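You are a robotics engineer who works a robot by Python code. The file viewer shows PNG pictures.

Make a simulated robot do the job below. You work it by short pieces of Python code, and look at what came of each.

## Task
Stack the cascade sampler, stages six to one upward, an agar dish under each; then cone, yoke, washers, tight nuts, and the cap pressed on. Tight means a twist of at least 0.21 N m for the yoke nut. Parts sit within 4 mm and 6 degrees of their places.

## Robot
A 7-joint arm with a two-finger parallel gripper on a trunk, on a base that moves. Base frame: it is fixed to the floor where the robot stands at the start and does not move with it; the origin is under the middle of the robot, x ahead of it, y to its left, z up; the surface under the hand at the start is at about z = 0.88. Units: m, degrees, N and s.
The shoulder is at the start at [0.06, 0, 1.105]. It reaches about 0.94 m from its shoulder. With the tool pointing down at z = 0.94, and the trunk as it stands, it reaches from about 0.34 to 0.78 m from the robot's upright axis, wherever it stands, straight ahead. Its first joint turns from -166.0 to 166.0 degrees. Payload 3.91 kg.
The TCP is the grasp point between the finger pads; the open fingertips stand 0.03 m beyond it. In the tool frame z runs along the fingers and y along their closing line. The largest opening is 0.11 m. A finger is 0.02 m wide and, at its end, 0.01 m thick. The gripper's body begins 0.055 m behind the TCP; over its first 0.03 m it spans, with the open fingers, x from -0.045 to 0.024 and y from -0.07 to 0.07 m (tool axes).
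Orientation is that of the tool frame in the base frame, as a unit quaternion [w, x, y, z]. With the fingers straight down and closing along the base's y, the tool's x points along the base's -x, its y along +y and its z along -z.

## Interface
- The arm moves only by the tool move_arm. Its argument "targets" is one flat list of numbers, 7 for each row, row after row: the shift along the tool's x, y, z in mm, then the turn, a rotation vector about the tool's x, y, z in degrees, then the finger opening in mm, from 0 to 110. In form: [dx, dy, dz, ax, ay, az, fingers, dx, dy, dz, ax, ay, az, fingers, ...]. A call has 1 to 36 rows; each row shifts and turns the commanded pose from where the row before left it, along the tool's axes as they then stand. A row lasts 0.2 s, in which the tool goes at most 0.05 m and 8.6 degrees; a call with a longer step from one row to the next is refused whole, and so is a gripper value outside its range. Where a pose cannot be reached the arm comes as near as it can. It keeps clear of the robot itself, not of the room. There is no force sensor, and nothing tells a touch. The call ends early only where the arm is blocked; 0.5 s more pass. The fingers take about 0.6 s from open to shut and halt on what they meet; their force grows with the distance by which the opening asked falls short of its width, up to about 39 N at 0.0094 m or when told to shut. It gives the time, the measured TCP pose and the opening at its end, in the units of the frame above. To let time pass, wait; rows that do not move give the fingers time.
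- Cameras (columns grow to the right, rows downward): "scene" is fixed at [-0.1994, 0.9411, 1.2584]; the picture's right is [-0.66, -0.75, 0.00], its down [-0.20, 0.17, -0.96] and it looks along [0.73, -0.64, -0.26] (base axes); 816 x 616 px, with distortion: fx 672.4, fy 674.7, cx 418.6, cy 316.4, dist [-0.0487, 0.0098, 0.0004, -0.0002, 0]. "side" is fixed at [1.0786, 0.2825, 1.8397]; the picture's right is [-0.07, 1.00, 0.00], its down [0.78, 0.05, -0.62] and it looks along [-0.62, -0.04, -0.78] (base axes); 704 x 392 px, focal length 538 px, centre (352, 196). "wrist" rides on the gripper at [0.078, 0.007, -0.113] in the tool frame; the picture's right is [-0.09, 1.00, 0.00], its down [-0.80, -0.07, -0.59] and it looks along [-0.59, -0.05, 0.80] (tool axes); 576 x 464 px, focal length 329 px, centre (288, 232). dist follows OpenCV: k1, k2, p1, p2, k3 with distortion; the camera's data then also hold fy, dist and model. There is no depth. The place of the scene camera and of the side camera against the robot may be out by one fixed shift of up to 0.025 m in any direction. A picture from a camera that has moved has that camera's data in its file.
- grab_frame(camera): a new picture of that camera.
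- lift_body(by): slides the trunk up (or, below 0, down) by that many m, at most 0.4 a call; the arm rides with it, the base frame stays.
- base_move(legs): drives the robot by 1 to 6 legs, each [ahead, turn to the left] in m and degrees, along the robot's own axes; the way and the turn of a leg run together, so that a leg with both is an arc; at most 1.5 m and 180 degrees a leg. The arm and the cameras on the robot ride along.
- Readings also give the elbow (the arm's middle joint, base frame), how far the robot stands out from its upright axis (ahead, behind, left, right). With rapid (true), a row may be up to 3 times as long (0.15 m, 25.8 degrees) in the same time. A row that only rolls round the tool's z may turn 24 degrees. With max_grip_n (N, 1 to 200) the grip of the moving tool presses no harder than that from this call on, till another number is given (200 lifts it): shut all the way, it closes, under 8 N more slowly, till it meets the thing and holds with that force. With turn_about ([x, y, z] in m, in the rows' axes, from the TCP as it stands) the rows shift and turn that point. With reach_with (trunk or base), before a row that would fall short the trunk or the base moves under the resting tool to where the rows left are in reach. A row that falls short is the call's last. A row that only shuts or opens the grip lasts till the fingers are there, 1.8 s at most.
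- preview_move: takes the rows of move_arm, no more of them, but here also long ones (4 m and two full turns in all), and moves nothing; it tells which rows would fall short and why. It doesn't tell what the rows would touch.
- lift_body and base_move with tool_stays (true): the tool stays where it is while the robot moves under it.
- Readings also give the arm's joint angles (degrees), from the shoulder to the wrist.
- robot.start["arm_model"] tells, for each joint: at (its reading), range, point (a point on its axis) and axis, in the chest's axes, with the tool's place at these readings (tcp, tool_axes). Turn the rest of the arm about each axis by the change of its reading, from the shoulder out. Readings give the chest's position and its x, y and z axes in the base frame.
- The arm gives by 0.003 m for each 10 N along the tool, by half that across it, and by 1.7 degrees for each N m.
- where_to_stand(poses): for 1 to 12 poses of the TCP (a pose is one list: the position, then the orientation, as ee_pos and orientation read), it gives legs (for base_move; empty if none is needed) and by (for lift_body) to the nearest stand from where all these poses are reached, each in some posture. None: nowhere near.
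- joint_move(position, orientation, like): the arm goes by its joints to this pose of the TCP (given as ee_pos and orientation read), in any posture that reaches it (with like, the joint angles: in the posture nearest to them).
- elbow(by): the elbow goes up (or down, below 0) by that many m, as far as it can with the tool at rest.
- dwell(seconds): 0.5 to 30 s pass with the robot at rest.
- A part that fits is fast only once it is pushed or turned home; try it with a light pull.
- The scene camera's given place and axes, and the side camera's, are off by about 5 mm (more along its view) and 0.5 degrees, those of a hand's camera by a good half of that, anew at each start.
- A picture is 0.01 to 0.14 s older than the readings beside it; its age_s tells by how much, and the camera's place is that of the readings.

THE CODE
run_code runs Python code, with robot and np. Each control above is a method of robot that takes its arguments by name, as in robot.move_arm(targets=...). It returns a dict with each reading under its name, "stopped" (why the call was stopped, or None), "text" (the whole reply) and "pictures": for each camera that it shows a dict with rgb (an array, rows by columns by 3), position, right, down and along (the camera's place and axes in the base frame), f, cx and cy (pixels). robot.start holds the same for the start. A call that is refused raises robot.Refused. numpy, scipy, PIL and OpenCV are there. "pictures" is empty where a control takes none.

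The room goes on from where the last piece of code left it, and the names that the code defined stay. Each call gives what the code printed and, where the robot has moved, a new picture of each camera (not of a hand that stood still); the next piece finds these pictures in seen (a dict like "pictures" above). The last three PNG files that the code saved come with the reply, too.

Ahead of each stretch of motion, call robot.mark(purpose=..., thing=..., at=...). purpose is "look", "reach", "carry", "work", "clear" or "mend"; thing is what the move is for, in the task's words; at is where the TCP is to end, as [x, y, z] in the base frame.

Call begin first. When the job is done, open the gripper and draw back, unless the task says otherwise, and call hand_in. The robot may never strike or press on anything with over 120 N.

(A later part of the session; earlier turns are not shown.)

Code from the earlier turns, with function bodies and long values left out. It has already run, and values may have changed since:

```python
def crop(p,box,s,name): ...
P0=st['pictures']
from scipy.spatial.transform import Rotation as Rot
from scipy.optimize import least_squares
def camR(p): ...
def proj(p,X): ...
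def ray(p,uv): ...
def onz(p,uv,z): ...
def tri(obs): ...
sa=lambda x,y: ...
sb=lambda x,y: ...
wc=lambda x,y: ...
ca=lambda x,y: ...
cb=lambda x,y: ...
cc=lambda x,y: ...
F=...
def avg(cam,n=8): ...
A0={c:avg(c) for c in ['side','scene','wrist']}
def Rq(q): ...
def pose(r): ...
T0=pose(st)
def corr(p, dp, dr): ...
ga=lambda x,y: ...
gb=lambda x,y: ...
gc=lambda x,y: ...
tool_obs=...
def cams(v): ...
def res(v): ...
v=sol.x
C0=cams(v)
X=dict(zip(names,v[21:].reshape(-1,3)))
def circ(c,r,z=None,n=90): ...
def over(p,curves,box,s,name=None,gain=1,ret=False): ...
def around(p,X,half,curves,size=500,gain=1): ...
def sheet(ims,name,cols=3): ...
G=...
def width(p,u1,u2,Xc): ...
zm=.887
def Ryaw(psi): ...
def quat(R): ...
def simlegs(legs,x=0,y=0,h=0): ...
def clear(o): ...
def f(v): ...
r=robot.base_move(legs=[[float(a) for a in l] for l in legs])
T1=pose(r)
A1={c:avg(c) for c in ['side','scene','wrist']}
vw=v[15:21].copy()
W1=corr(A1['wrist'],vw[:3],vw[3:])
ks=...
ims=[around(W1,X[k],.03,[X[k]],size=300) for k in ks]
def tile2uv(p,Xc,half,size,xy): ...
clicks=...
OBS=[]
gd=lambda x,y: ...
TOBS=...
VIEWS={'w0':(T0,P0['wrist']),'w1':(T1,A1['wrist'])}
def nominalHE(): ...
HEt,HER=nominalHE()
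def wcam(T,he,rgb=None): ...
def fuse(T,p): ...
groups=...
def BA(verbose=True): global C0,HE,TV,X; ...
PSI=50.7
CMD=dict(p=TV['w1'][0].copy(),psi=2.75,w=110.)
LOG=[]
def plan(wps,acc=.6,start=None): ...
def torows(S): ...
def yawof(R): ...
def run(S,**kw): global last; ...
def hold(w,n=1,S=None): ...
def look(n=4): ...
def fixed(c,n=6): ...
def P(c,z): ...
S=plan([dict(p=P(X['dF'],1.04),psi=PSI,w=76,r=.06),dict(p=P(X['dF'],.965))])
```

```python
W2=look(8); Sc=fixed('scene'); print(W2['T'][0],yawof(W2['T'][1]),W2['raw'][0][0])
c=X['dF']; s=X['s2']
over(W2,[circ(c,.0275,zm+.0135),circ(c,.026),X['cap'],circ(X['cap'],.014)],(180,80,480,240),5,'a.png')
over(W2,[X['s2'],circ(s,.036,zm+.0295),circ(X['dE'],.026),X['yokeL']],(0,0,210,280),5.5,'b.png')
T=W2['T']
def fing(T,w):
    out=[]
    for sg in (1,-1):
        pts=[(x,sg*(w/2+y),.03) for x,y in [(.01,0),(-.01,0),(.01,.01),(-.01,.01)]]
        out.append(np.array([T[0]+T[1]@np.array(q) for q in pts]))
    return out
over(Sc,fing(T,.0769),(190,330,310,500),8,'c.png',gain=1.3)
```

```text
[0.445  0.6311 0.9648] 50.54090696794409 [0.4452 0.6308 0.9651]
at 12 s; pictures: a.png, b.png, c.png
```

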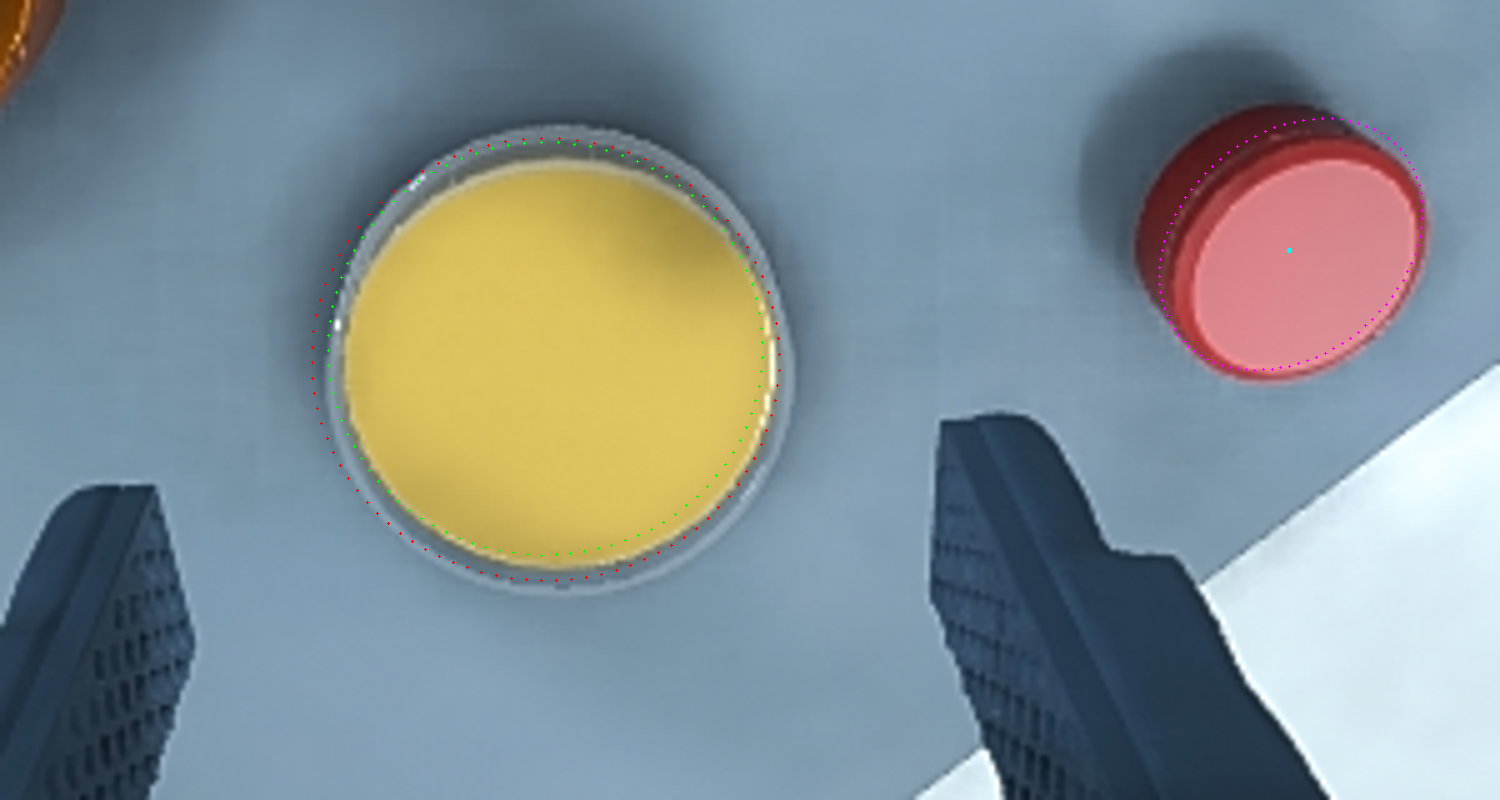

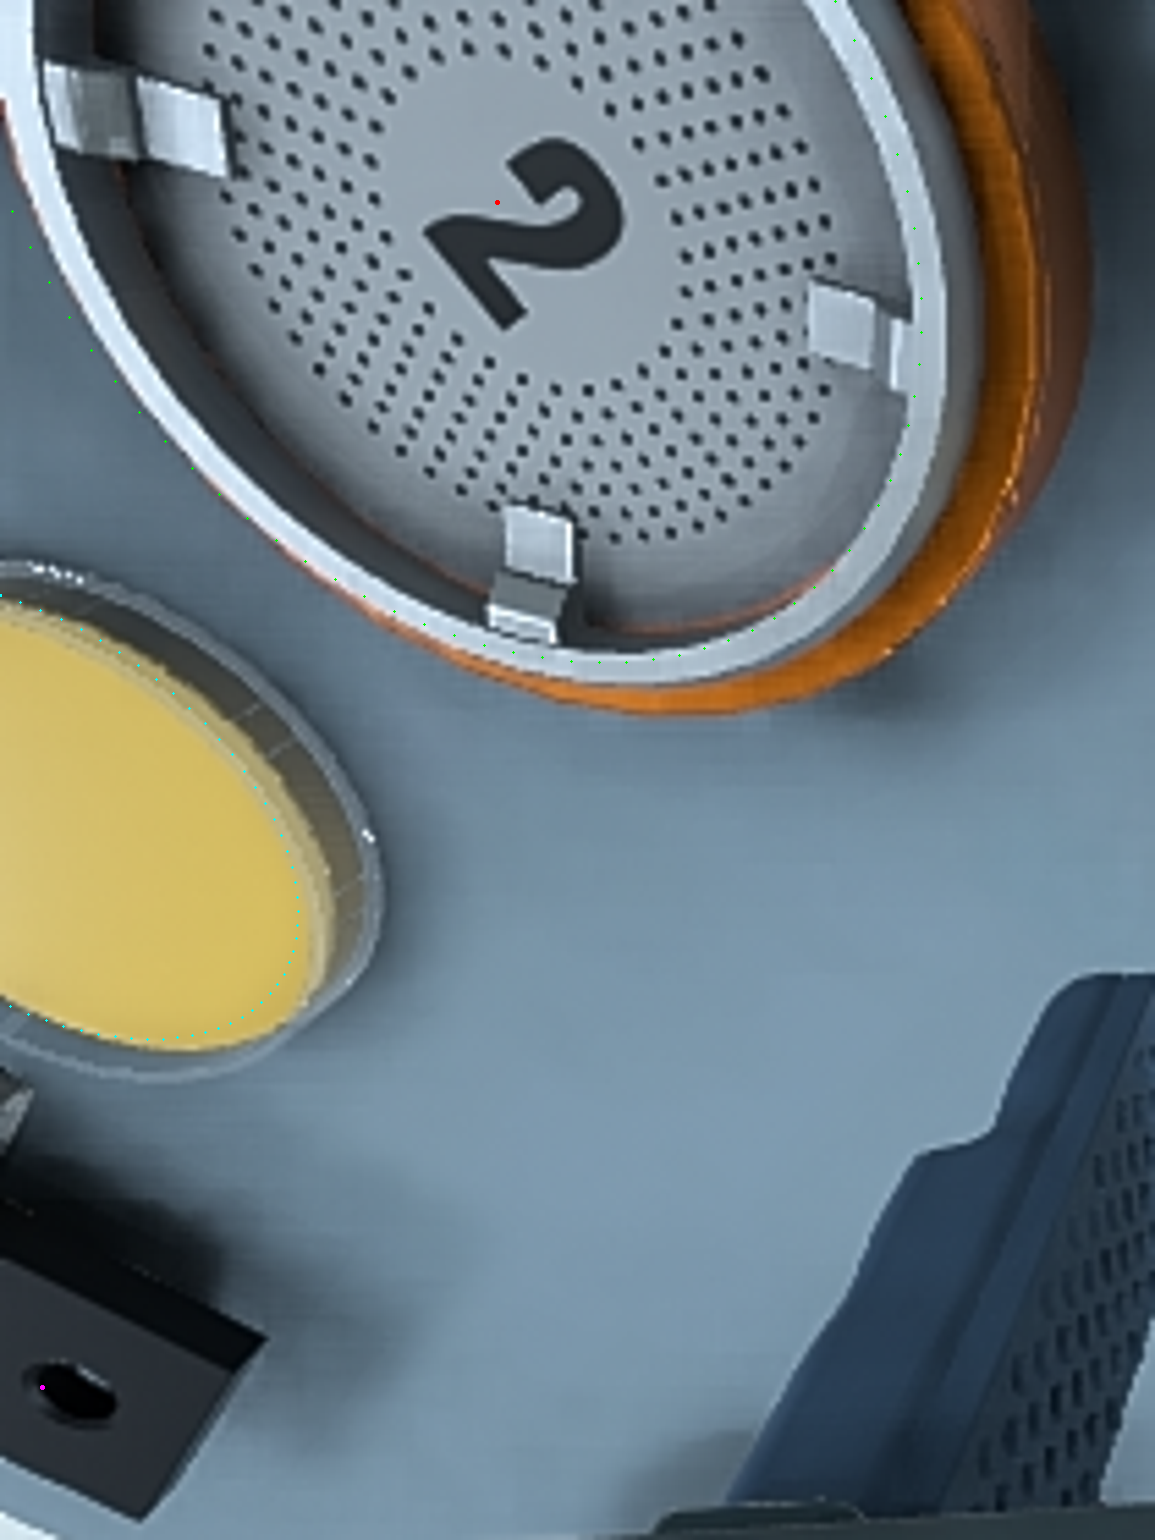

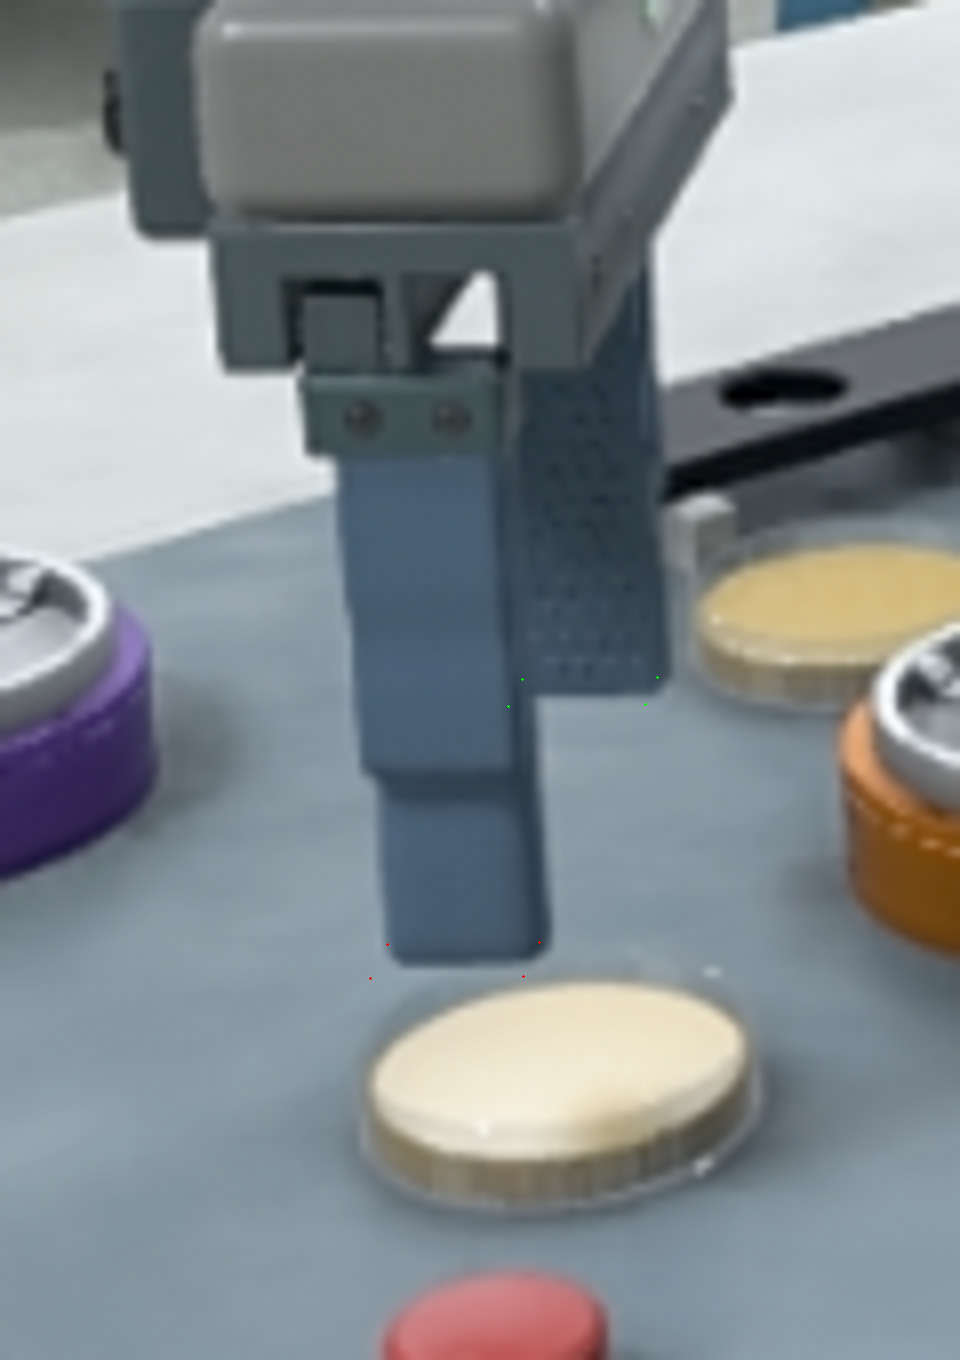

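```python
from scipy.ndimage import map_coordinates, gaussian_filter
def chan(p,kind):
    a=p['rgb'].astype(float)
    if callable(kind): return kind(a)
    return {'L':a.mean(2),'Y':a[...,0]-a[...,2],'R':a[...,0],'S':a.max(2)-a.min(2)}[kind]
def fitc(p,c,r,kind='L',sign=-1,arcs=None,win=3,freer=False,freez=False,n=120,it=3,minq=.25,pr=True):
    """fit a level circle (centre c, radius r) to edges; sign -1: darker outward"""
    I=gaussian_filter(chan(p,kind),.6); c=np.array(c,float); th=np.linspace(0,360,n,endpoint=False)
    if arcs is not None: th=np.array([t for t in th if any((t-a)%360<=(b-a)%360 for a,b in arcs)])
    e=np.stack([np.cos(np.radians(th)),np.sin(np.radians(th)),0*th],1); tg=np.stack([-e[:,1],e[:,0],0*th],1)
    for k in range(it):
        u=proj(p,c+r*e); t=proj(p,c+r*e+1e-4*tg)-u; nn=np.stack([t[:,1],-t[:,0]],1); nn/=np.linalg.norm(nn,axis=1)[:,None]
        nn*=np.sign(((proj(p,c+1.01*r*e)-u)*nn).sum(1))[:,None]
        w=win if k==0 else min(win,1.6); ss=np.arange(-w,w+.01,.1)
        pts=u[:,None]+ss[None,:,None]*nn[:,None]
        smp=lambda q:map_coordinates(I,[q[...,1]-.5,q[...,0]-.5],order=3,mode='nearest')
        g=smp(pts+.5*nn[:,None])-smp(pts-.5*nn[:,None]); g=g*sign if sign else np.abs(g)
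        j=g.argmax(1); q=g.max(1); ok=(j>0)&(j<len(ss)-1)&(q>minq*np.percentile(q,75))&(u[:,0]>2)&(u[:,1]>2)&(u[:,0]<I.shape[1]-2)&(u[:,1]<I.shape[0]-2)
        E=(u+ss[j][:,None]*nn)[ok]
        def f(v):
            cc=c+[v[0],v[1],v[3] if freez else 0]; rr=r+(v[2] if freer else 0)
            return np.r_[((proj(p,cc+rr*e[ok])-E)*nn[ok]).sum(1),v[2:]*1e-2]
        s=least_squares(f,np.zeros(4),loss='cauchy',f_scale=.3,x_scale=.001); v=s.x
        c=c+[v[0],v[1],v[3] if freez else 0]; r=r+(v[2] if freer else 0)
    if pr: print('fit',c.round(5),'r %.5f'%r,'n',ok.sum(),'/',len(ok),'med px %.2f'%np.median(np.abs(s.fun[:-2])))
    return c,r
pa=lambda x,y:np.array([180+x/5,80+y/5]); pb=lambda x,y:np.array([x/5.5,y/5.5]); pc=lambda x,y:np.array([190+x/8,330+y/8])
VIEWS['w2']=W2['raw']
cF,rF=fitc(W2,X['dF'],.026,'Y',win=6,freer=True)
cC,rC=fitc(W2,onz(W2,pa(1305,265),X['cap'][2]),.0115,'L',win=2.5,freer=True)
c2,r2=fitc(W2,onz(W2,pb(527,220),X['s2'][2])+[0,0,.006],.036,'L',win=3,freer=True)
OBS+=[('w2','dF',proj(W2,cF)[0],.4),('w2','cap',proj(W2,cC)[0],.7),('w2','s2',pb(528,218),1.2),('w2','yokeL',pb(70,1394),.8)]
cE,rE=fitc(W2,X['dE']+[-.002,.002,0],rF,'Y',win=6)
OBS+=[('w2','dE',proj(W2,cE)[0],1.)]
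TOBS+=[('w2','scene',np.array((.01,-.03845,.03)),pc(662,693),.6),('w2','scene',np.array((0,.048,.0297)),pc(461,966),.6)]
for x,uv in [((.01,.03845,.03),pa(941,421)),((-.01,.03845,.03),pa(929,598)),((.01,-.03845,.03),pa(156,486)),((-.01,-.03845,.03),pa(196,640))]: TOBS.append(('w2','w2',np.array(x),uv,1.2))
# better agar centres in the earlier views
for vw_,ks in [('w0',['dA','dB','dD']),('w1',['dA','dB','dC','dF']),('side',['dA','dB','dC','dD','dE','dF'])]:
    for k in ks:
        cc_,rr=fitc(C0[vw_],X[k],.026,'R',win=2,freer=True)
        OBS[:]=[o for o in OBS if not(o[0]==vw_ and o[1]==k)]+[(vw_,k,proj(C0[vw_],cc_)[0],.3)]
BA()
for w,c,x,uv,s in TOBS: print(w,c,x,(proj(C0[c],TV[w][0]+TV[w][1]@x)[0]-uv).round(1))
```

```text
fit [0.4443 0.6318 0.8966] r 0.02569 n 120 / 120 med px 0.29
fit [0.3737 0.6778 0.9042] r 0.01201 n 120 / 120 med px 0.10
fit [0.4649 0.5241 0.9166] r 0.03595 n 72 / 120 med px 0.10
fit [0.5611 0.5133 0.8966] r 0.02569 n 69 / 120 med px 0.39
fit [0.4097 0.0301 0.8966] r 0.02619 n 117 / 120 med px 0.10
fit [0.4907 0.069  0.8966] r 0.02621 n 115 / 120 med px 0.10
fit [0.6642 0.0961 0.8966] r 0.02627 n 120 / 120 med px 0.10
fit [0.4095 0.031  0.8966] r 0.02596 n 116 / 120 med px 0.10
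fit [0.4904 0.0697 0.8966] r 0.02604 n 114 / 120 med px 0.09
fit [ 0.5538 -0.1516  0.8966] r 0.02635 n 83 / 120 med px 0.10
fit [0.4441 0.6292 0.8966] r 0.02621 n 120 / 120 med px 0.10
fit [0.4094 0.0303 0.8966] r 0.02618 n 120 / 120 med px 0.10
fit [0.4903 0.0691 0.8966] r 0.02625 n 119 / 120 med px 0.10
fit [ 0.5537 -0.1526  0.8966] r 0.02625 n 120 / 120 med px 0.09
fit [0.6639 0.0958 0.8966] r 0.02617 n 120 / 120 med px 0.10
fit [0.5627 0.5095 0.8966] r 0.02623 n 120 / 120 med px 0.10
fit [0.444  0.6293 0.8966] r 0.02627 n 120 / 120 med px 0.10
cost 32.64642713072058 326 HE [-0.0006  0.0005 -0.0067] [-0.001   0.0912  0.0001] sd [0.0004 0.0004 0.0006] [0.1088 0.0898 0.0899]
w0 [0.0004 0.0002 0.0002] [ 0.045  -0.0205  0.0003]
w1 [-0.0002  0.0004  0.    ] [-0.0136  0.0142 -0.0365]
w2 [-0.0001 -0.0008 -0.0002] [-0.0388 -0.0203  0.0124]
cap [0.373  0.6768 0.9034] [0.8 1.1 0.9] [('side', 0.4, -0.0), ('scene', -0.0, -0.0), ('w2', -0.1, -0.3)]
cone [0.4324 0.3883 0.9603] [0.7 0.8 0.8] [('side', 0.0, -0.1), ('scene', -0.1, 0.0), ('w1', -0.1, -0.0)]
dA [0.4093 0.0303 0.8954] [0.9 0.8 0.8] [('scene', -0.2, 0.3), ('w0', 0.1, -0.0), ('w1', -0.1, 0.1), ('side', -0.0, -0.0)]
dB [0.4904 0.0692 0.8953] [0.9 0.8 0.8] [('scene', -0.8, -0.1), ('w0', 0.0, -0.1), ('w1', -0.1, 0.0), ('side', -0.0, -0.0)]
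dC [ 0.5541 -0.1529  0.8953] [1.2 1.1 0.9] [('w0', 0.1, 0.3), ('scene', 0.0, 0.1), ('w1', -0.1, -0.0), ('side', 0.0, -0.1)]
dD [0.6645 0.0962 0.8954] [1.1 0.9 0.9] [('w0', -0.0, -0.0), ('side', 0.0, 0.0)]
dE [0.5625 0.5113 0.8953] [0.9 1.  0.8] [('scene', -0.1, 0.3), ('w2', -1.0, 0.1), ('side', 0.1, -0.1)]
dF [0.4439 0.6309 0.8954] [0.7 1.  0.8] [('scene', -0.4, -0.1), ('w2', 0.0, -0.2), ('w1', 0.0, 0.1), ('side', -0.1, 0.1)]
matFL [0.6823 0.7297 0.8855] [1.7 1.6 1.2] [('side', -0.0, 0.2), ('scene', 0.1, 0.3)]
matFR [ 0.7224 -0.1877  0.8854] [1.8 1.6 1.2] [('side', -0.0, -0.3), ('w0', -0.2, -0.2), ('scene', -0.8, -0.6)]
matNL [0.321  0.7133 0.8854] [1.9 1.5 1.2] [('side', -0.7, -0.9), ('scene', -0.4, -0.2)]
matNR [ 0.3663 -0.2038  0.8855] [1.4 1.5 1.2] [('side', 0.2, 0.1), ('w0', -0.1, 0.2), ('scene', 0.3, 0.7)]
nutL [0.6729 0.3649 0.9028] [1.  0.9 0.9] [('side', 0.1, 0.1), ('w0', 0.1, 0.1), ('scene', 0.1, 0.0), ('w1', -0.1, -0.1)]
nutR [0.5518 0.091  0.9028] [1.  0.9 0.9] [('side', 0.1, 0.1), ('w0', -0.1, -0.1), ('scene', 0.0, -0.1)]
plFL [0.4855 0.3262 0.901 ] [1.  1.  1.1] [('side', 0.1, 0.2), ('w0', -0.2, -0.2), ('w1', 0.1, 0.0)]
plFR [0.4933 0.1573 0.9011] [1.2 1.  1.1] [('side', 0.1, 0.7), ('w0', 0.1, 0.0), ('w1', -0.2, -0.4)]
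plNL [0.3718 0.3202 0.901 ] [0.9 0.9 1.1] [('side', -0.2, 0.1), ('w0', 0.2, -0.9), ('scene', -0.3, -0.5), ('w1', -0.2, 0.5)]
plNR [0.3802 0.1513 0.901 ] [1.  1.  1.1] [('side', -0.3, 0.2), ('w0', 0.9, 0.4), ('scene', 0.4, 0.5), ('w1', -0.4, -0.0)]
rodL_sh [0.4325 0.2988 1.0928] [0.6 0.6 0.7] [('side', -0.2, 0.5), ('scene', 0.6, -0.2), ('w1', 0.1, 0.1)]
rodL_top [0.4325 0.2987 1.1244] [0.6 0.6 0.7] [('side', 0.1, -0.1), ('scene', -0.1, 0.2), ('w1', 0.1, -0.1)]
rodR_sh [0.4381 0.1788 1.0929] [0.6 0.6 0.7] [('side', -0.0, -0.1), ('w0', -0.2, -0.2), ('scene', 0.1, -0.1), ('w1', 0.2, 0.1)]
rodR_top [0.438  0.1788 1.1243] [0.6 0.6 0.7] [('side', -0.2, -0.7), ('w0', 0.1, 0.7), ('scene', -0.0, 0.4), ('w1', 0.0, -0.1)]
s1 [0.5967 0.3122 0.9094] [1.  0.9 0.9] [('side', 0.2, 0.0), ('w0', -0.2, -0.1), ('scene', -0.1, -0.7), ('w1', 0.0, -0.2)]
s2 [0.4645 0.5224 0.9095] [0.8 0.9 0.9] [('side', -0.3, 0.1), ('scene', 0.7, 0.0), ('w1', 0.1, -0.1), ('w2', 0.1, 0.8)]
s3 [0.5958 0.1926 0.9095] [1.2 1.1 0.9] [('side', 0.1, 0.3), ('scene', 0.7, -0.2), ('w1', 0.3, 0.0)]
s4 [ 0.433  -0.0699  0.9095] [1.2 1.3 0.9] [('side', 1.1, -0.1), ('w0', -0.5, 0.2), ('scene', -0.1, 0.1)]
s5 [ 0.6017 -0.0456  0.9095] [1.3 1.1 0.9] [('side', -0.1, 0.2), ('w0', 0.1, -0.0), ('scene', 0.3, -0.2), ('w1', 0.1, -0.1)]
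s6 [0.6113 0.6616 0.9095] [1.1 1.3 0.9] [('side', -0.4, 0.1), ('scene', -0.1, 0.1), ('w1', 0.2, 0.1)]
wash1 [0.5483 0.3892 0.8917] [0.8 0.8 0.9] [('side', 0.1, -0.0), ('w0', -0.1, 0.1), ('scene', 0.1, -0.1), ('w1', 0.1, -0.1)]
wash2 [0.3651 0.577  0.8918] [0.7 1.  0.8] [('side', -0.1, 0.1), ('scene', 0.0, 0.1), ('w1', 0.1, 0.0)]
yokeC [0.634  0.4818 0.9068] [1.1 1.  0.9] [('side', 0.0, 0.0), ('scene', 0.0, 0.0)]
yokeL [0.631  0.5418 0.9068] [1.1 1.  0.9] [('side', 0.1, 0.1), ('scene', 0.2, 0.1), ('w2', 0.0, 0.2)]
yokeR [0.6364 0.422  0.9067] [0.9 0.9 0.9] [('side', -0.3, -0.1), ('w0', 0.1, 0.2), ('scene', 0.0, 0.1), ('w1', 0.1, 0.1)]
w0 scene [0.   0.06 0.03] [ 0.  -0.6]
w0 scene [ 0.   -0.06  0.03] [-0.3 -1.1]
w0 side [ 0.01  -0.055  0.03 ] [ 0.6 -0. ]
w0 side [-0.01  -0.055  0.03 ] [-0.3  0.7]
w0 side [-0.01   0.055  0.03 ] [-0.9 -0.4]
w0 w0 [ 0.01  -0.055  0.03 ] [ 0.8 -1. ]
w0 w0 [-0.01  -0.055  0.03 ] [1.4 1. ]
w0 w0 [0.01  0.055 0.03 ] [-1.2 -0.1]
w0 w0 [-0.01   0.055  0.03 ] [-1.6  1.4]
w1 scene [0.   0.06 0.03] [-0.  -0.5]
w1 scene [ 0.   -0.06  0.03] [-0.3 -0.8]
w2 scene [ 0.01   -0.0384  0.03  ] [-0.2  0.3]
w2 scene [0.     0.048  0.0297] [ 0.5 -0.4]
w2 w2 [0.01   0.0384 0.03  ] [-1.2 -0.4]
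w2 w2 [-0.01    0.0384  0.03  ] [-0.9 -0.6]
w2 w2 [ 0.01   -0.0384  0.03  ] [ 0.8 -0.9]
w2 w2 [-0.01   -0.0384  0.03  ] [1.3 1.9]
at 12 s; pictures: none, as the robot has not moved
```

```python
W2=dict(C0['w2'],T=TV['w2']); print(TV['w2'][0],CMD)
cF,rF=fitc(W2,X['dF'],.0262,'R',win=3,freer=True,arcs=[(290,170)])
def fitz(p,c,r,z0,kind,sign,arcs,win=2):
    I=gaussian_filter(chan(p,kind),.5); th=np.radians([t for t in np.arange(0,360,2.) if any((t-a)%360<=(b-a)%360 for a,b in arcs)])
    e=np.stack([np.cos(th),np.sin(th),0*th],1); out=[]
    for z in z0:
        f=lambda rr:map_coordinates(I,(proj(p,P(c,z)+rr*e)-.5).T[::-1],order=3).mean()
        out.append(f(r+.0003)-f(r-.0003))
    out=np.array(out); return z0[np.argmax(out*sign)],out.round(0)
def radial(p,c,z,rs,kind,arcs):
    I=chan(p,kind); th=np.radians([t for t in np.arange(0,360,2.) if any((t-a)%360<=(b-a)%360 for a,b in arcs)])
    e=np.stack([np.cos(th),np.sin(th),0*th],1)
    return np.array([map_coordinates(I,(proj(p,P(c,z)+rr*e)-.5).T[::-1],order=3).mean() for rr in rs]).round(0)
rs=np.arange(.025,.0295,.00025)
print(radial(W2,cF,.899,rs,'L',[(130,150)]),radial(W2,cF,.899,rs,'L',[(310,330)]))
print(fitz(W2,cF,.0275,np.arange(.895,.904,.0005),'L',-1,[(10,90)]))
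print(fitz(W2,cF,.0275,np.arange(.882,.891,.0005),'L',-1,[(190,270)]))
c2,r2=fitc(W2,P(X['s2'],.9155),.036,'L',win=3,freer=True)
c2i,r2i=fitc(W2,P(c2,.9155),.0335,'L',sign=1,win=2,freer=True)
zf=.9095
for n,uv in [('foot in',(228,135)),('foot out',(139,120)),('lug low',(128,118)),('lug mid',(85,110)),('lug top',(46,105)),('foot2 in',(538,508)),('foot2 out',(540,577)),('lug2 a',(528,607)),('lug2 b',(523,632))]:
    print(n,[(round(z,4),round(np.linalg.norm(onz(W2,pb(*uv),z)[:2]-c2[:2]),4)) for z in (.9095,.911,.913,.9155)])
Sd=C0['scene']; s=c2
sheet([around(Sd,X['s2'],.05,[circ(X['s2'],.036,.9155),circ(X['s2'],.0415,.9075),circ(X['s2'],.0415,.886)],size=750),
around(Sd,np.array([.4353,.2388,.915]),.05,[circ([.4353,.2388],.036,.919),circ([.4353,.2388],.0415,.911),circ([.4353,.2388],.0415,.901)],size=750),
around(Sd,X['dF'],.04,[circ(X['dF'],.0275,.899),circ(X['dF'],.0275,.886)],size=750),
over(W2,[circ(c2,.036),circ(c2,.0415,.9075,300),circ(c2,.0415,.886,300)],(0,0,210,140),3.55,ret=True)],'a.png',2)
```

```text
[0.4449 0.6303 0.9646] {'p': array([0.4437, 0.6289, 0.965 ]), 'psi': 50.7, 'w': 76.0}
fit [0.4437 0.6308 0.8954] r 0.02612 n 80 / 80 med px 0.10
[195. 211. 205. 175. 144. 131. 136. 147. 155. 158. 155. 145. 129. 116. 112. 116. 121. 124.] [163. 156. 144. 134. 129. 130. 134. 140. 146. 151. 150. 140. 127. 115. 110. 112. 117. 120.]
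(np.float64(0.8999999999999995), array([  4.,   3.,   2.,   6.,  13.,  18.,  18.,  12.,   3.,  -6., -11., -11.,  -6.,  -1.,   2.,   3.,   2.,   2.,   2.]))
(np.float64(0.8859999999999996), array([  5.,   3.,  -2.,  -9., -17., -27., -36., -42., -43., -39., -31., -21., -11.,  -3.,   2.,   4.,   6.,   8.,  10.]))
fit [0.465  0.5225 0.9155] r 0.03626 n 72 / 120 med px 0.10
fit [0.465  0.5226 0.9155] r 0.03342 n 75 / 120 med px 0.10
foot in [(0.9095, np.float64(0.0231)), (0.911, np.float64(0.0223)), (0.913, np.float64(0.0211)), (0.9155, np.float64(0.0197))]
foot out [(0.9095, np.float64(0.03)), (0.911, np.float64(0.029)), (0.913, np.float64(0.0278)), (0.9155, np.float64(0.0262))]
lug low [(0.9095, np.float64(0.0308)), (0.911, np.float64(0.0298)), (0.913, np.float64(0.0286)), (0.9155, np.float64(0.027))]
lug mid [(0.9095, np.float64(0.0341)), (0.911, np.float64(0.0331)), (0.913, np.float64(0.0318)), (0.9155, np.float64(0.0301))]
lug top [(0.9095, np.float64(0.0371)), (0.911, np.float64(0.0361)), (0.913, np.float64(0.0347)), (0.9155, np.float64(0.033))]
foot2 in [(0.9095, np.float64(0.0232)), (0.911, np.float64(0.0226)), (0.913, np.float64(0.0219)), (0.9155, np.float64(0.0211))]
foot2 out [(0.9095, np.float64(0.0296)), (0.911, np.float64(0.0289)), (0.913, np.float64(0.0281)), (0.9155, np.float64(0.0272))]
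lug2 a [(0.9095, np.float64(0.0328)), (0.911, np.float64(0.0321)), (0.913, np.float64(0.0312)), (0.9155, np.float64(0.0302))]
lug2 b [(0.9095, np.float64(0.0354)), (0.911, np.float64(0.0347)), (0.913, np.float64(0.0338)), (0.9155, np.float64(0.0326))]
at 12 s; pictures: a.png
```

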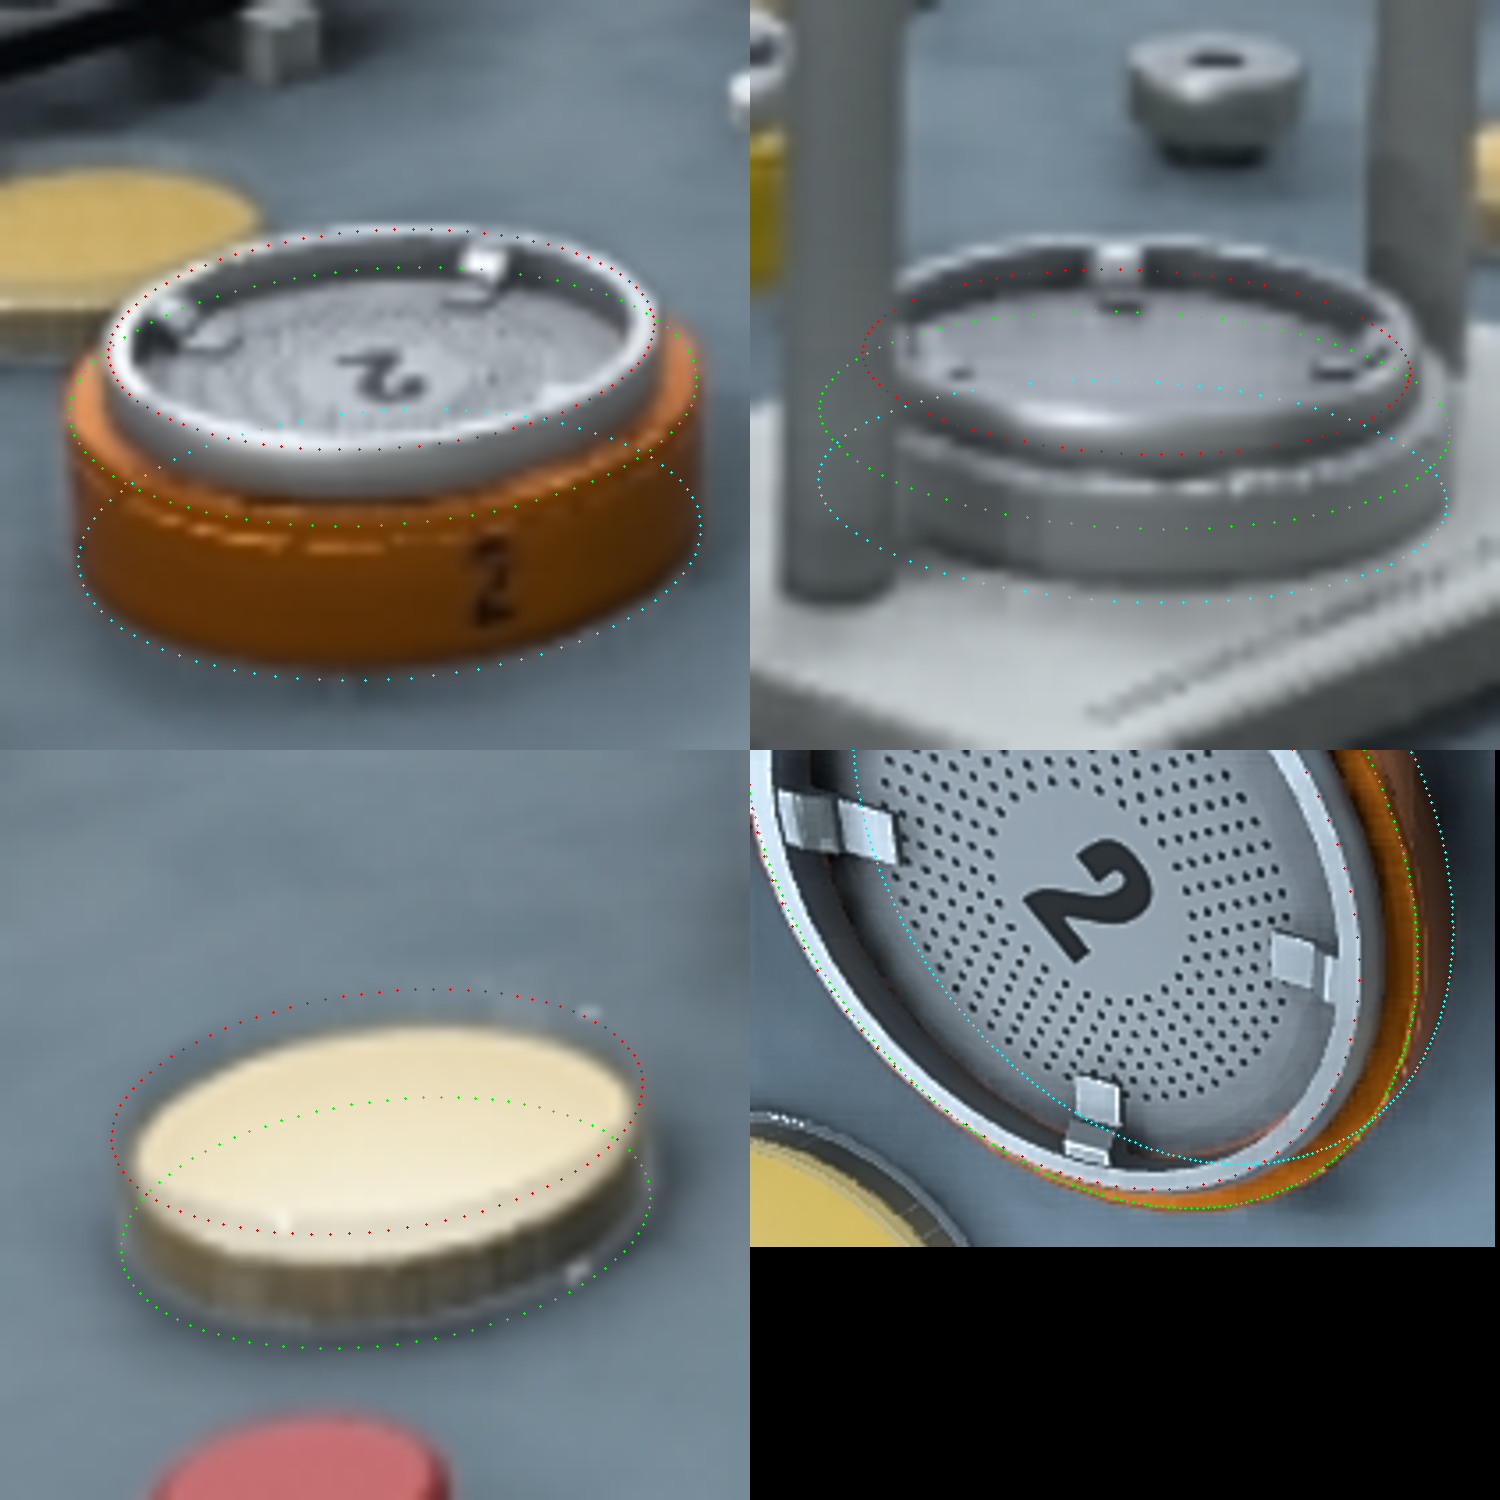

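```python
ZM=.8862
def shift_to(W,c,z):
    """commanded position that puts the TCP over c (as seen in view W) at true height z"""
    return CMD['p']+(P(c,z)-W['T'][0])
tgt=shift_to(W2,cF,ZM+.0065+.03); print(tgt)
S=plan([dict(p=P(tgt,tgt[2]+.02),r=.015,v=.12,w=72),dict(p=tgt,v=.07)])
run(hold(0,1,S),max_grip_n=14)
W3=look(); Sc=fixed('scene')
c,rr=fitc(W3,P(cF,.8954),.0262,'R',win=4,freer=True,arcs=[(0,100),(180,280)])
print('in tool',W3['T'][1].T@(c-W3['T'][0]))
over(W3,[circ(c,rr)],(180,100,400,290),5,'a.png')
over(Sc,fing(W3['T'],last['width']),(210,410,310,510),8,'b.png',gain=1.3)
```

```text
[0.4425 0.6294 0.9231]
t 16.4 rows 5 cmd [0.4425 0.6294 0.9231] 50.7 err mm [ 1.2 -0.   5.9] deg [-0.48 -1.12 -0.29] width 0.0499 stopped None q [-26.7, 42.5, 19.7, 96.7, -20.9, 44.0, 9.0]
fit [0.4454 0.6312 0.8954] r 0.02651 n 23 / 68 med px 0.78
in tool [-0.0027  0.0008  0.034 ]
at 16 s; pictures: scene, wrist, side, a.png, b.png
```

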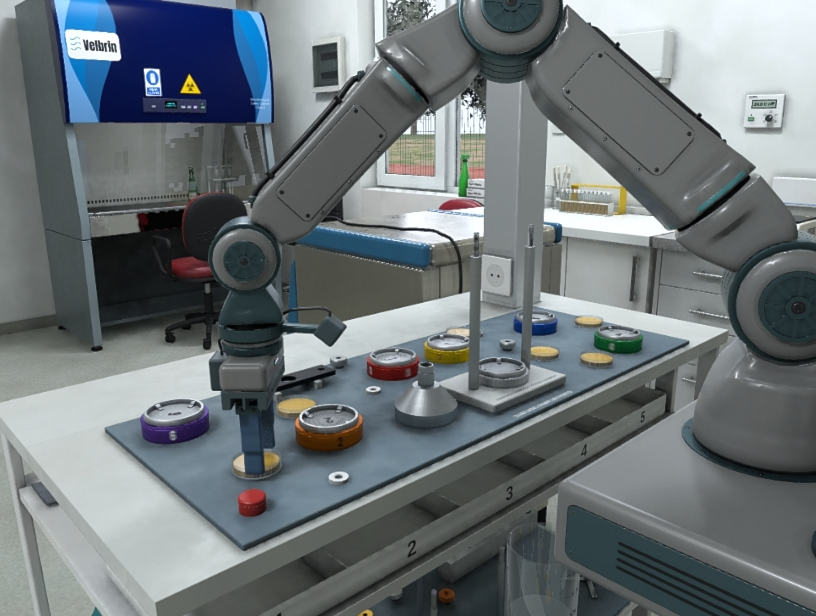

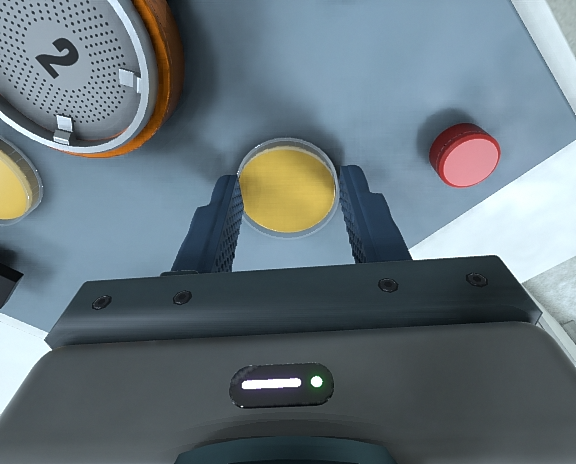

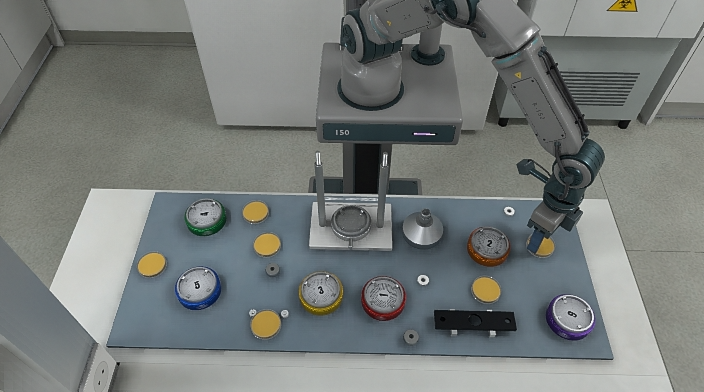

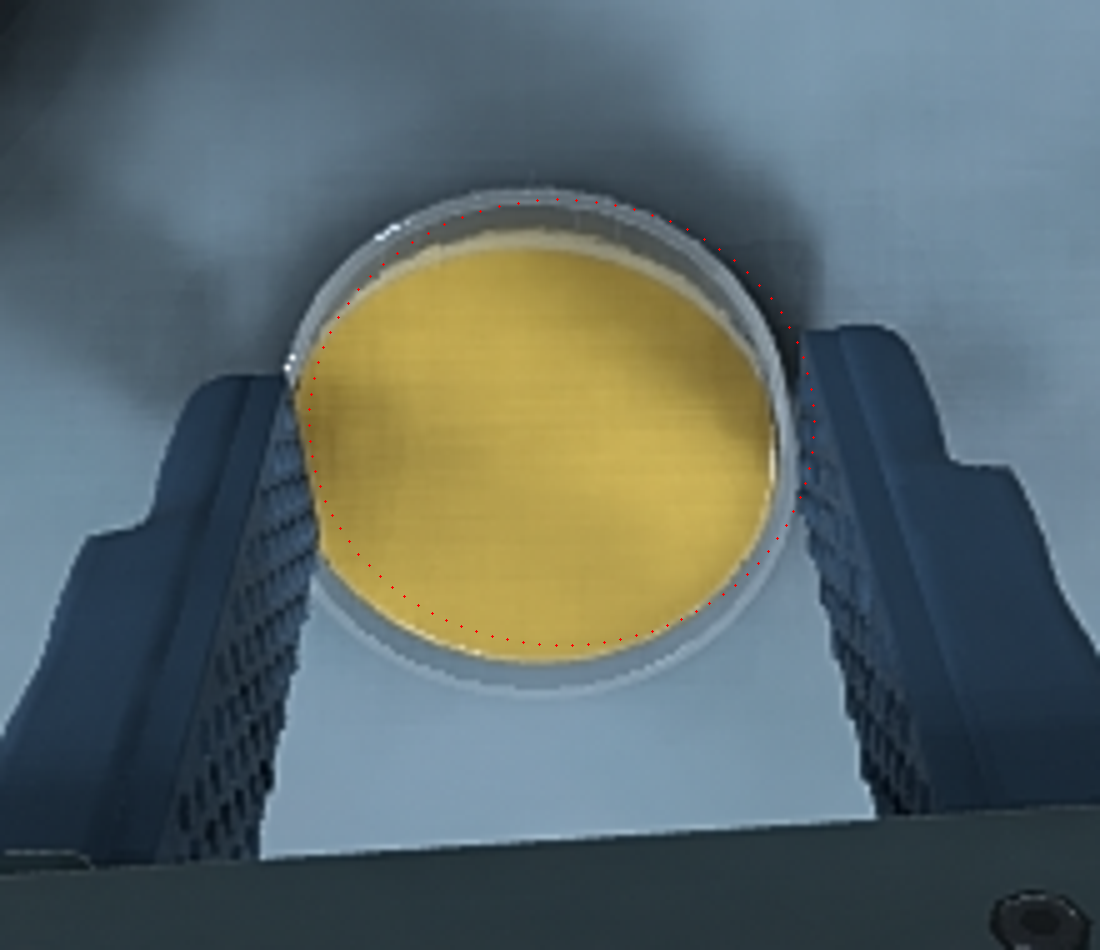

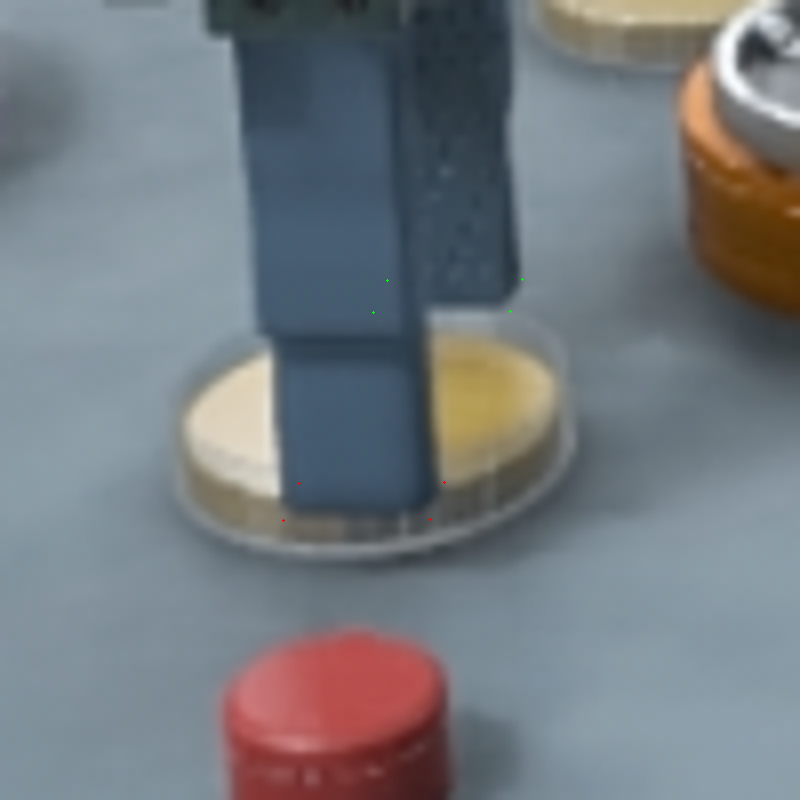

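```python
robot.mark(purpose="mend",thing="agar dish",at=[.4437,.6308,.930])
S=plan([dict(p=CMD['p']+[0,0,.007],v=.05)])
S=hold(0,2,S)
run(hold(76,1,S))
W3=look(); Sc=fixed('scene')
c,rr=fitc(W3,P(cF,.8954),.0262,'R',win=8,freer=True,arcs=[(290,170)])
print('in tool',W3['T'][1].T@(c-W3['T'][0]),W3['T'][0])
over(W3,[circ(c,rr)],(180,100,400,290),5,'a.png')
over(Sc,fing(W3['T'],last['width']),(210,410,310,510),8,'b.png',gain=1.3)
```

```text
t 17.7 rows 5 cmd [0.4425 0.6294 0.9301] 50.7 err mm [1.4 0.2 0.4] deg [-0.15  0.05 -0.13] width 0.0763 stopped None q [-25.8, 42.7, 20.5, 96.4, -20.0, 44.6, 7.9]
fit [0.4431 0.6307 0.8954] r 0.02640 n 38 / 80 med px 0.56
in tool [-0.0008  0.0007  0.0348] [0.4432 0.6297 0.9302]
at 18 s; pictures: scene, wrist, side, a.png, b.png
```

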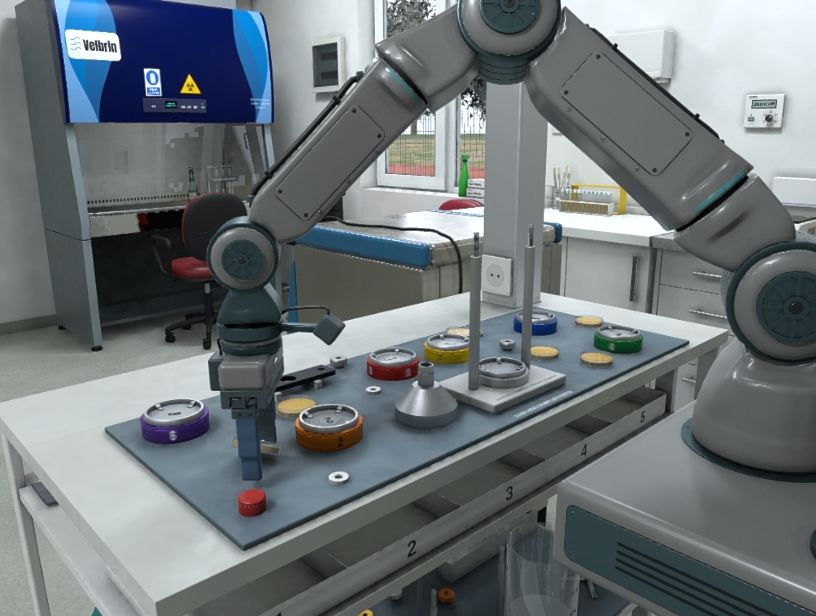

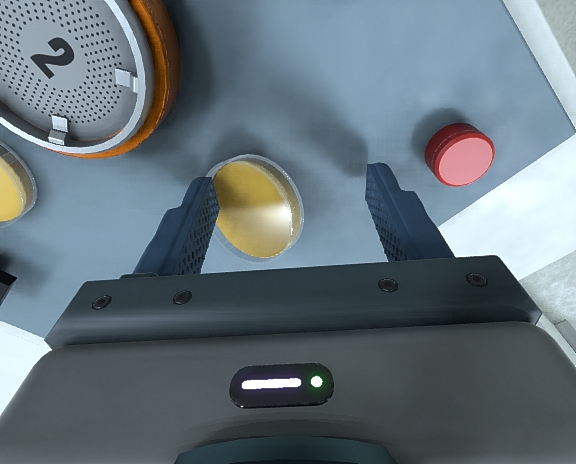

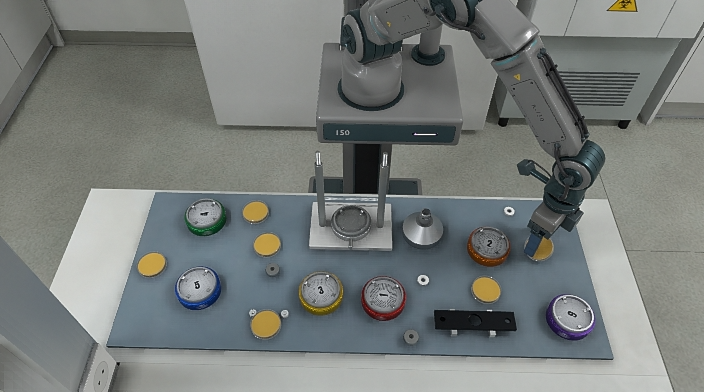

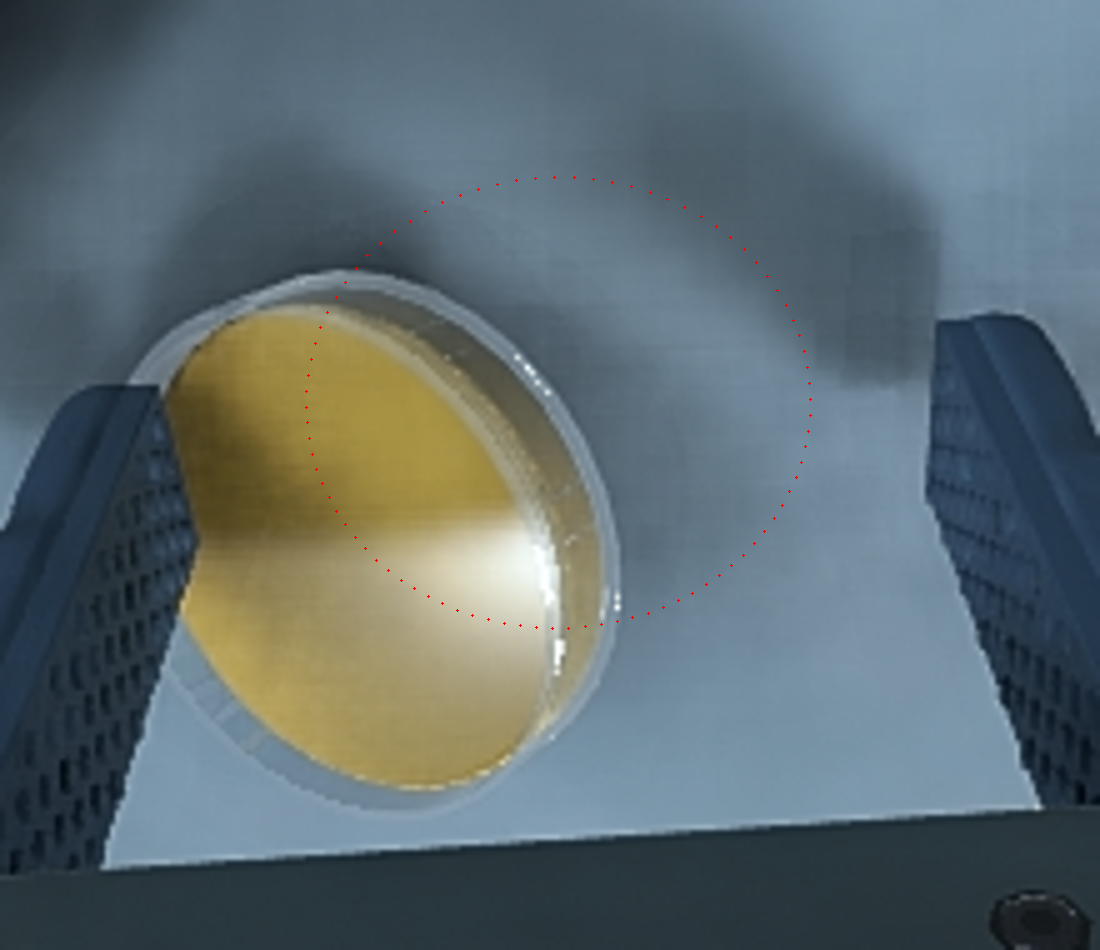

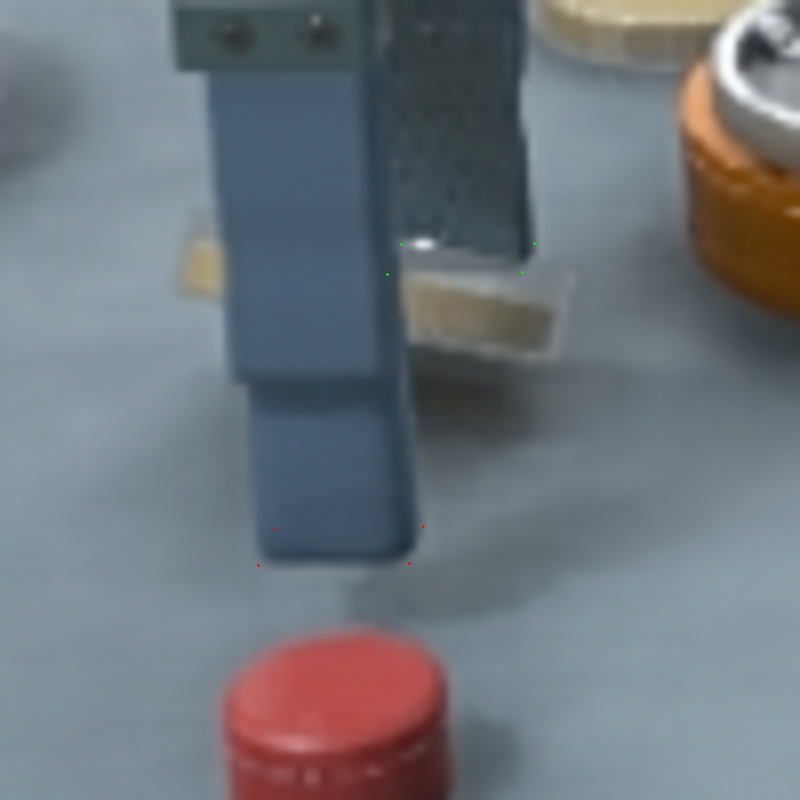

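```python
q=lambda x,y:np.array([180+x/5,100+y/5])
ag=[q(*a) for a in [(170,392),(200,345),(250,312),(310,305),(400,345),(480,430),(540,540),(560,640),(540,735),(500,772),(420,790),(330,765),(250,710),(195,640)]]
T=W3['T']
def dishc(v,r,h,n=200):
    R=Rot.from_rotvec([v[3],v[4],0]).as_matrix(); return T[0]+(v[:3]+circ([0,0,0],r,-h,n)@R.T)@T[1].T
def f(v):
    u=proj(W3,dishc(v,.0262,.0092,2000)); return [np.linalg.norm(u-a,axis=1).min() for a in ag]
best=min((least_squares(f,[-.005,-.015,.03,a,b],x_scale=[.01,.01,.01,1,1],diff_step=1e-2) for a in (-.5,.5) for b in (-.3,.3)),key=lambda s:s.cost+1e3*abs(dishc(s.x,.0275,0)[:,2].min()-ZM))
v=best.x; print(v[:3],np.degrees(v[3:]),best.cost)
B=dishc(v,.0275,0); Rm=dishc(v,.0275,.013); i=B[:,2].argmin()
print('lowest',B[i],T[1].T@(B[i]-T[0]),'rim there',T[1].T@(Rm[i]-T[0]),'highest bottom',B[:,2].max())
Rt=(Rm-T[0])@T[1]; m=(np.abs(Rt[:,0])<.011)&(Rt[:,1]<-.02); print(Rt[m][::3])
sheet([over(W3,[B,Rm],(180,120,340,280),5,ret=True),over(Sc,[B,Rm],(210,410,310,510),8,gain=1.3,ret=True)],'a.png',2)
```

```text
[-0.0082 -0.0169  0.0275] [-32.9989  -8.7654] 4.212372225437281
lowest [0.475  0.607  0.8873] [-0.0028 -0.039   0.0429] rim there [-0.0009 -0.046   0.0322] highest bottom 0.918054990503425
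[[-0.0103 -0.047   0.0312]
 [-0.0077 -0.047   0.0316]
 [-0.0052 -0.0468  0.032 ]
 [-0.0026 -0.0464  0.0321]
 [-0.0001 -0.0458  0.0322]
 [ 0.0024 -0.045   0.0321]
 [ 0.0048 -0.044   0.0319]
 [ 0.0071 -0.0428  0.0315]
 [ 0.0093 -0.0415  0.031 ]]
at 18 s; pictures: a.png
```

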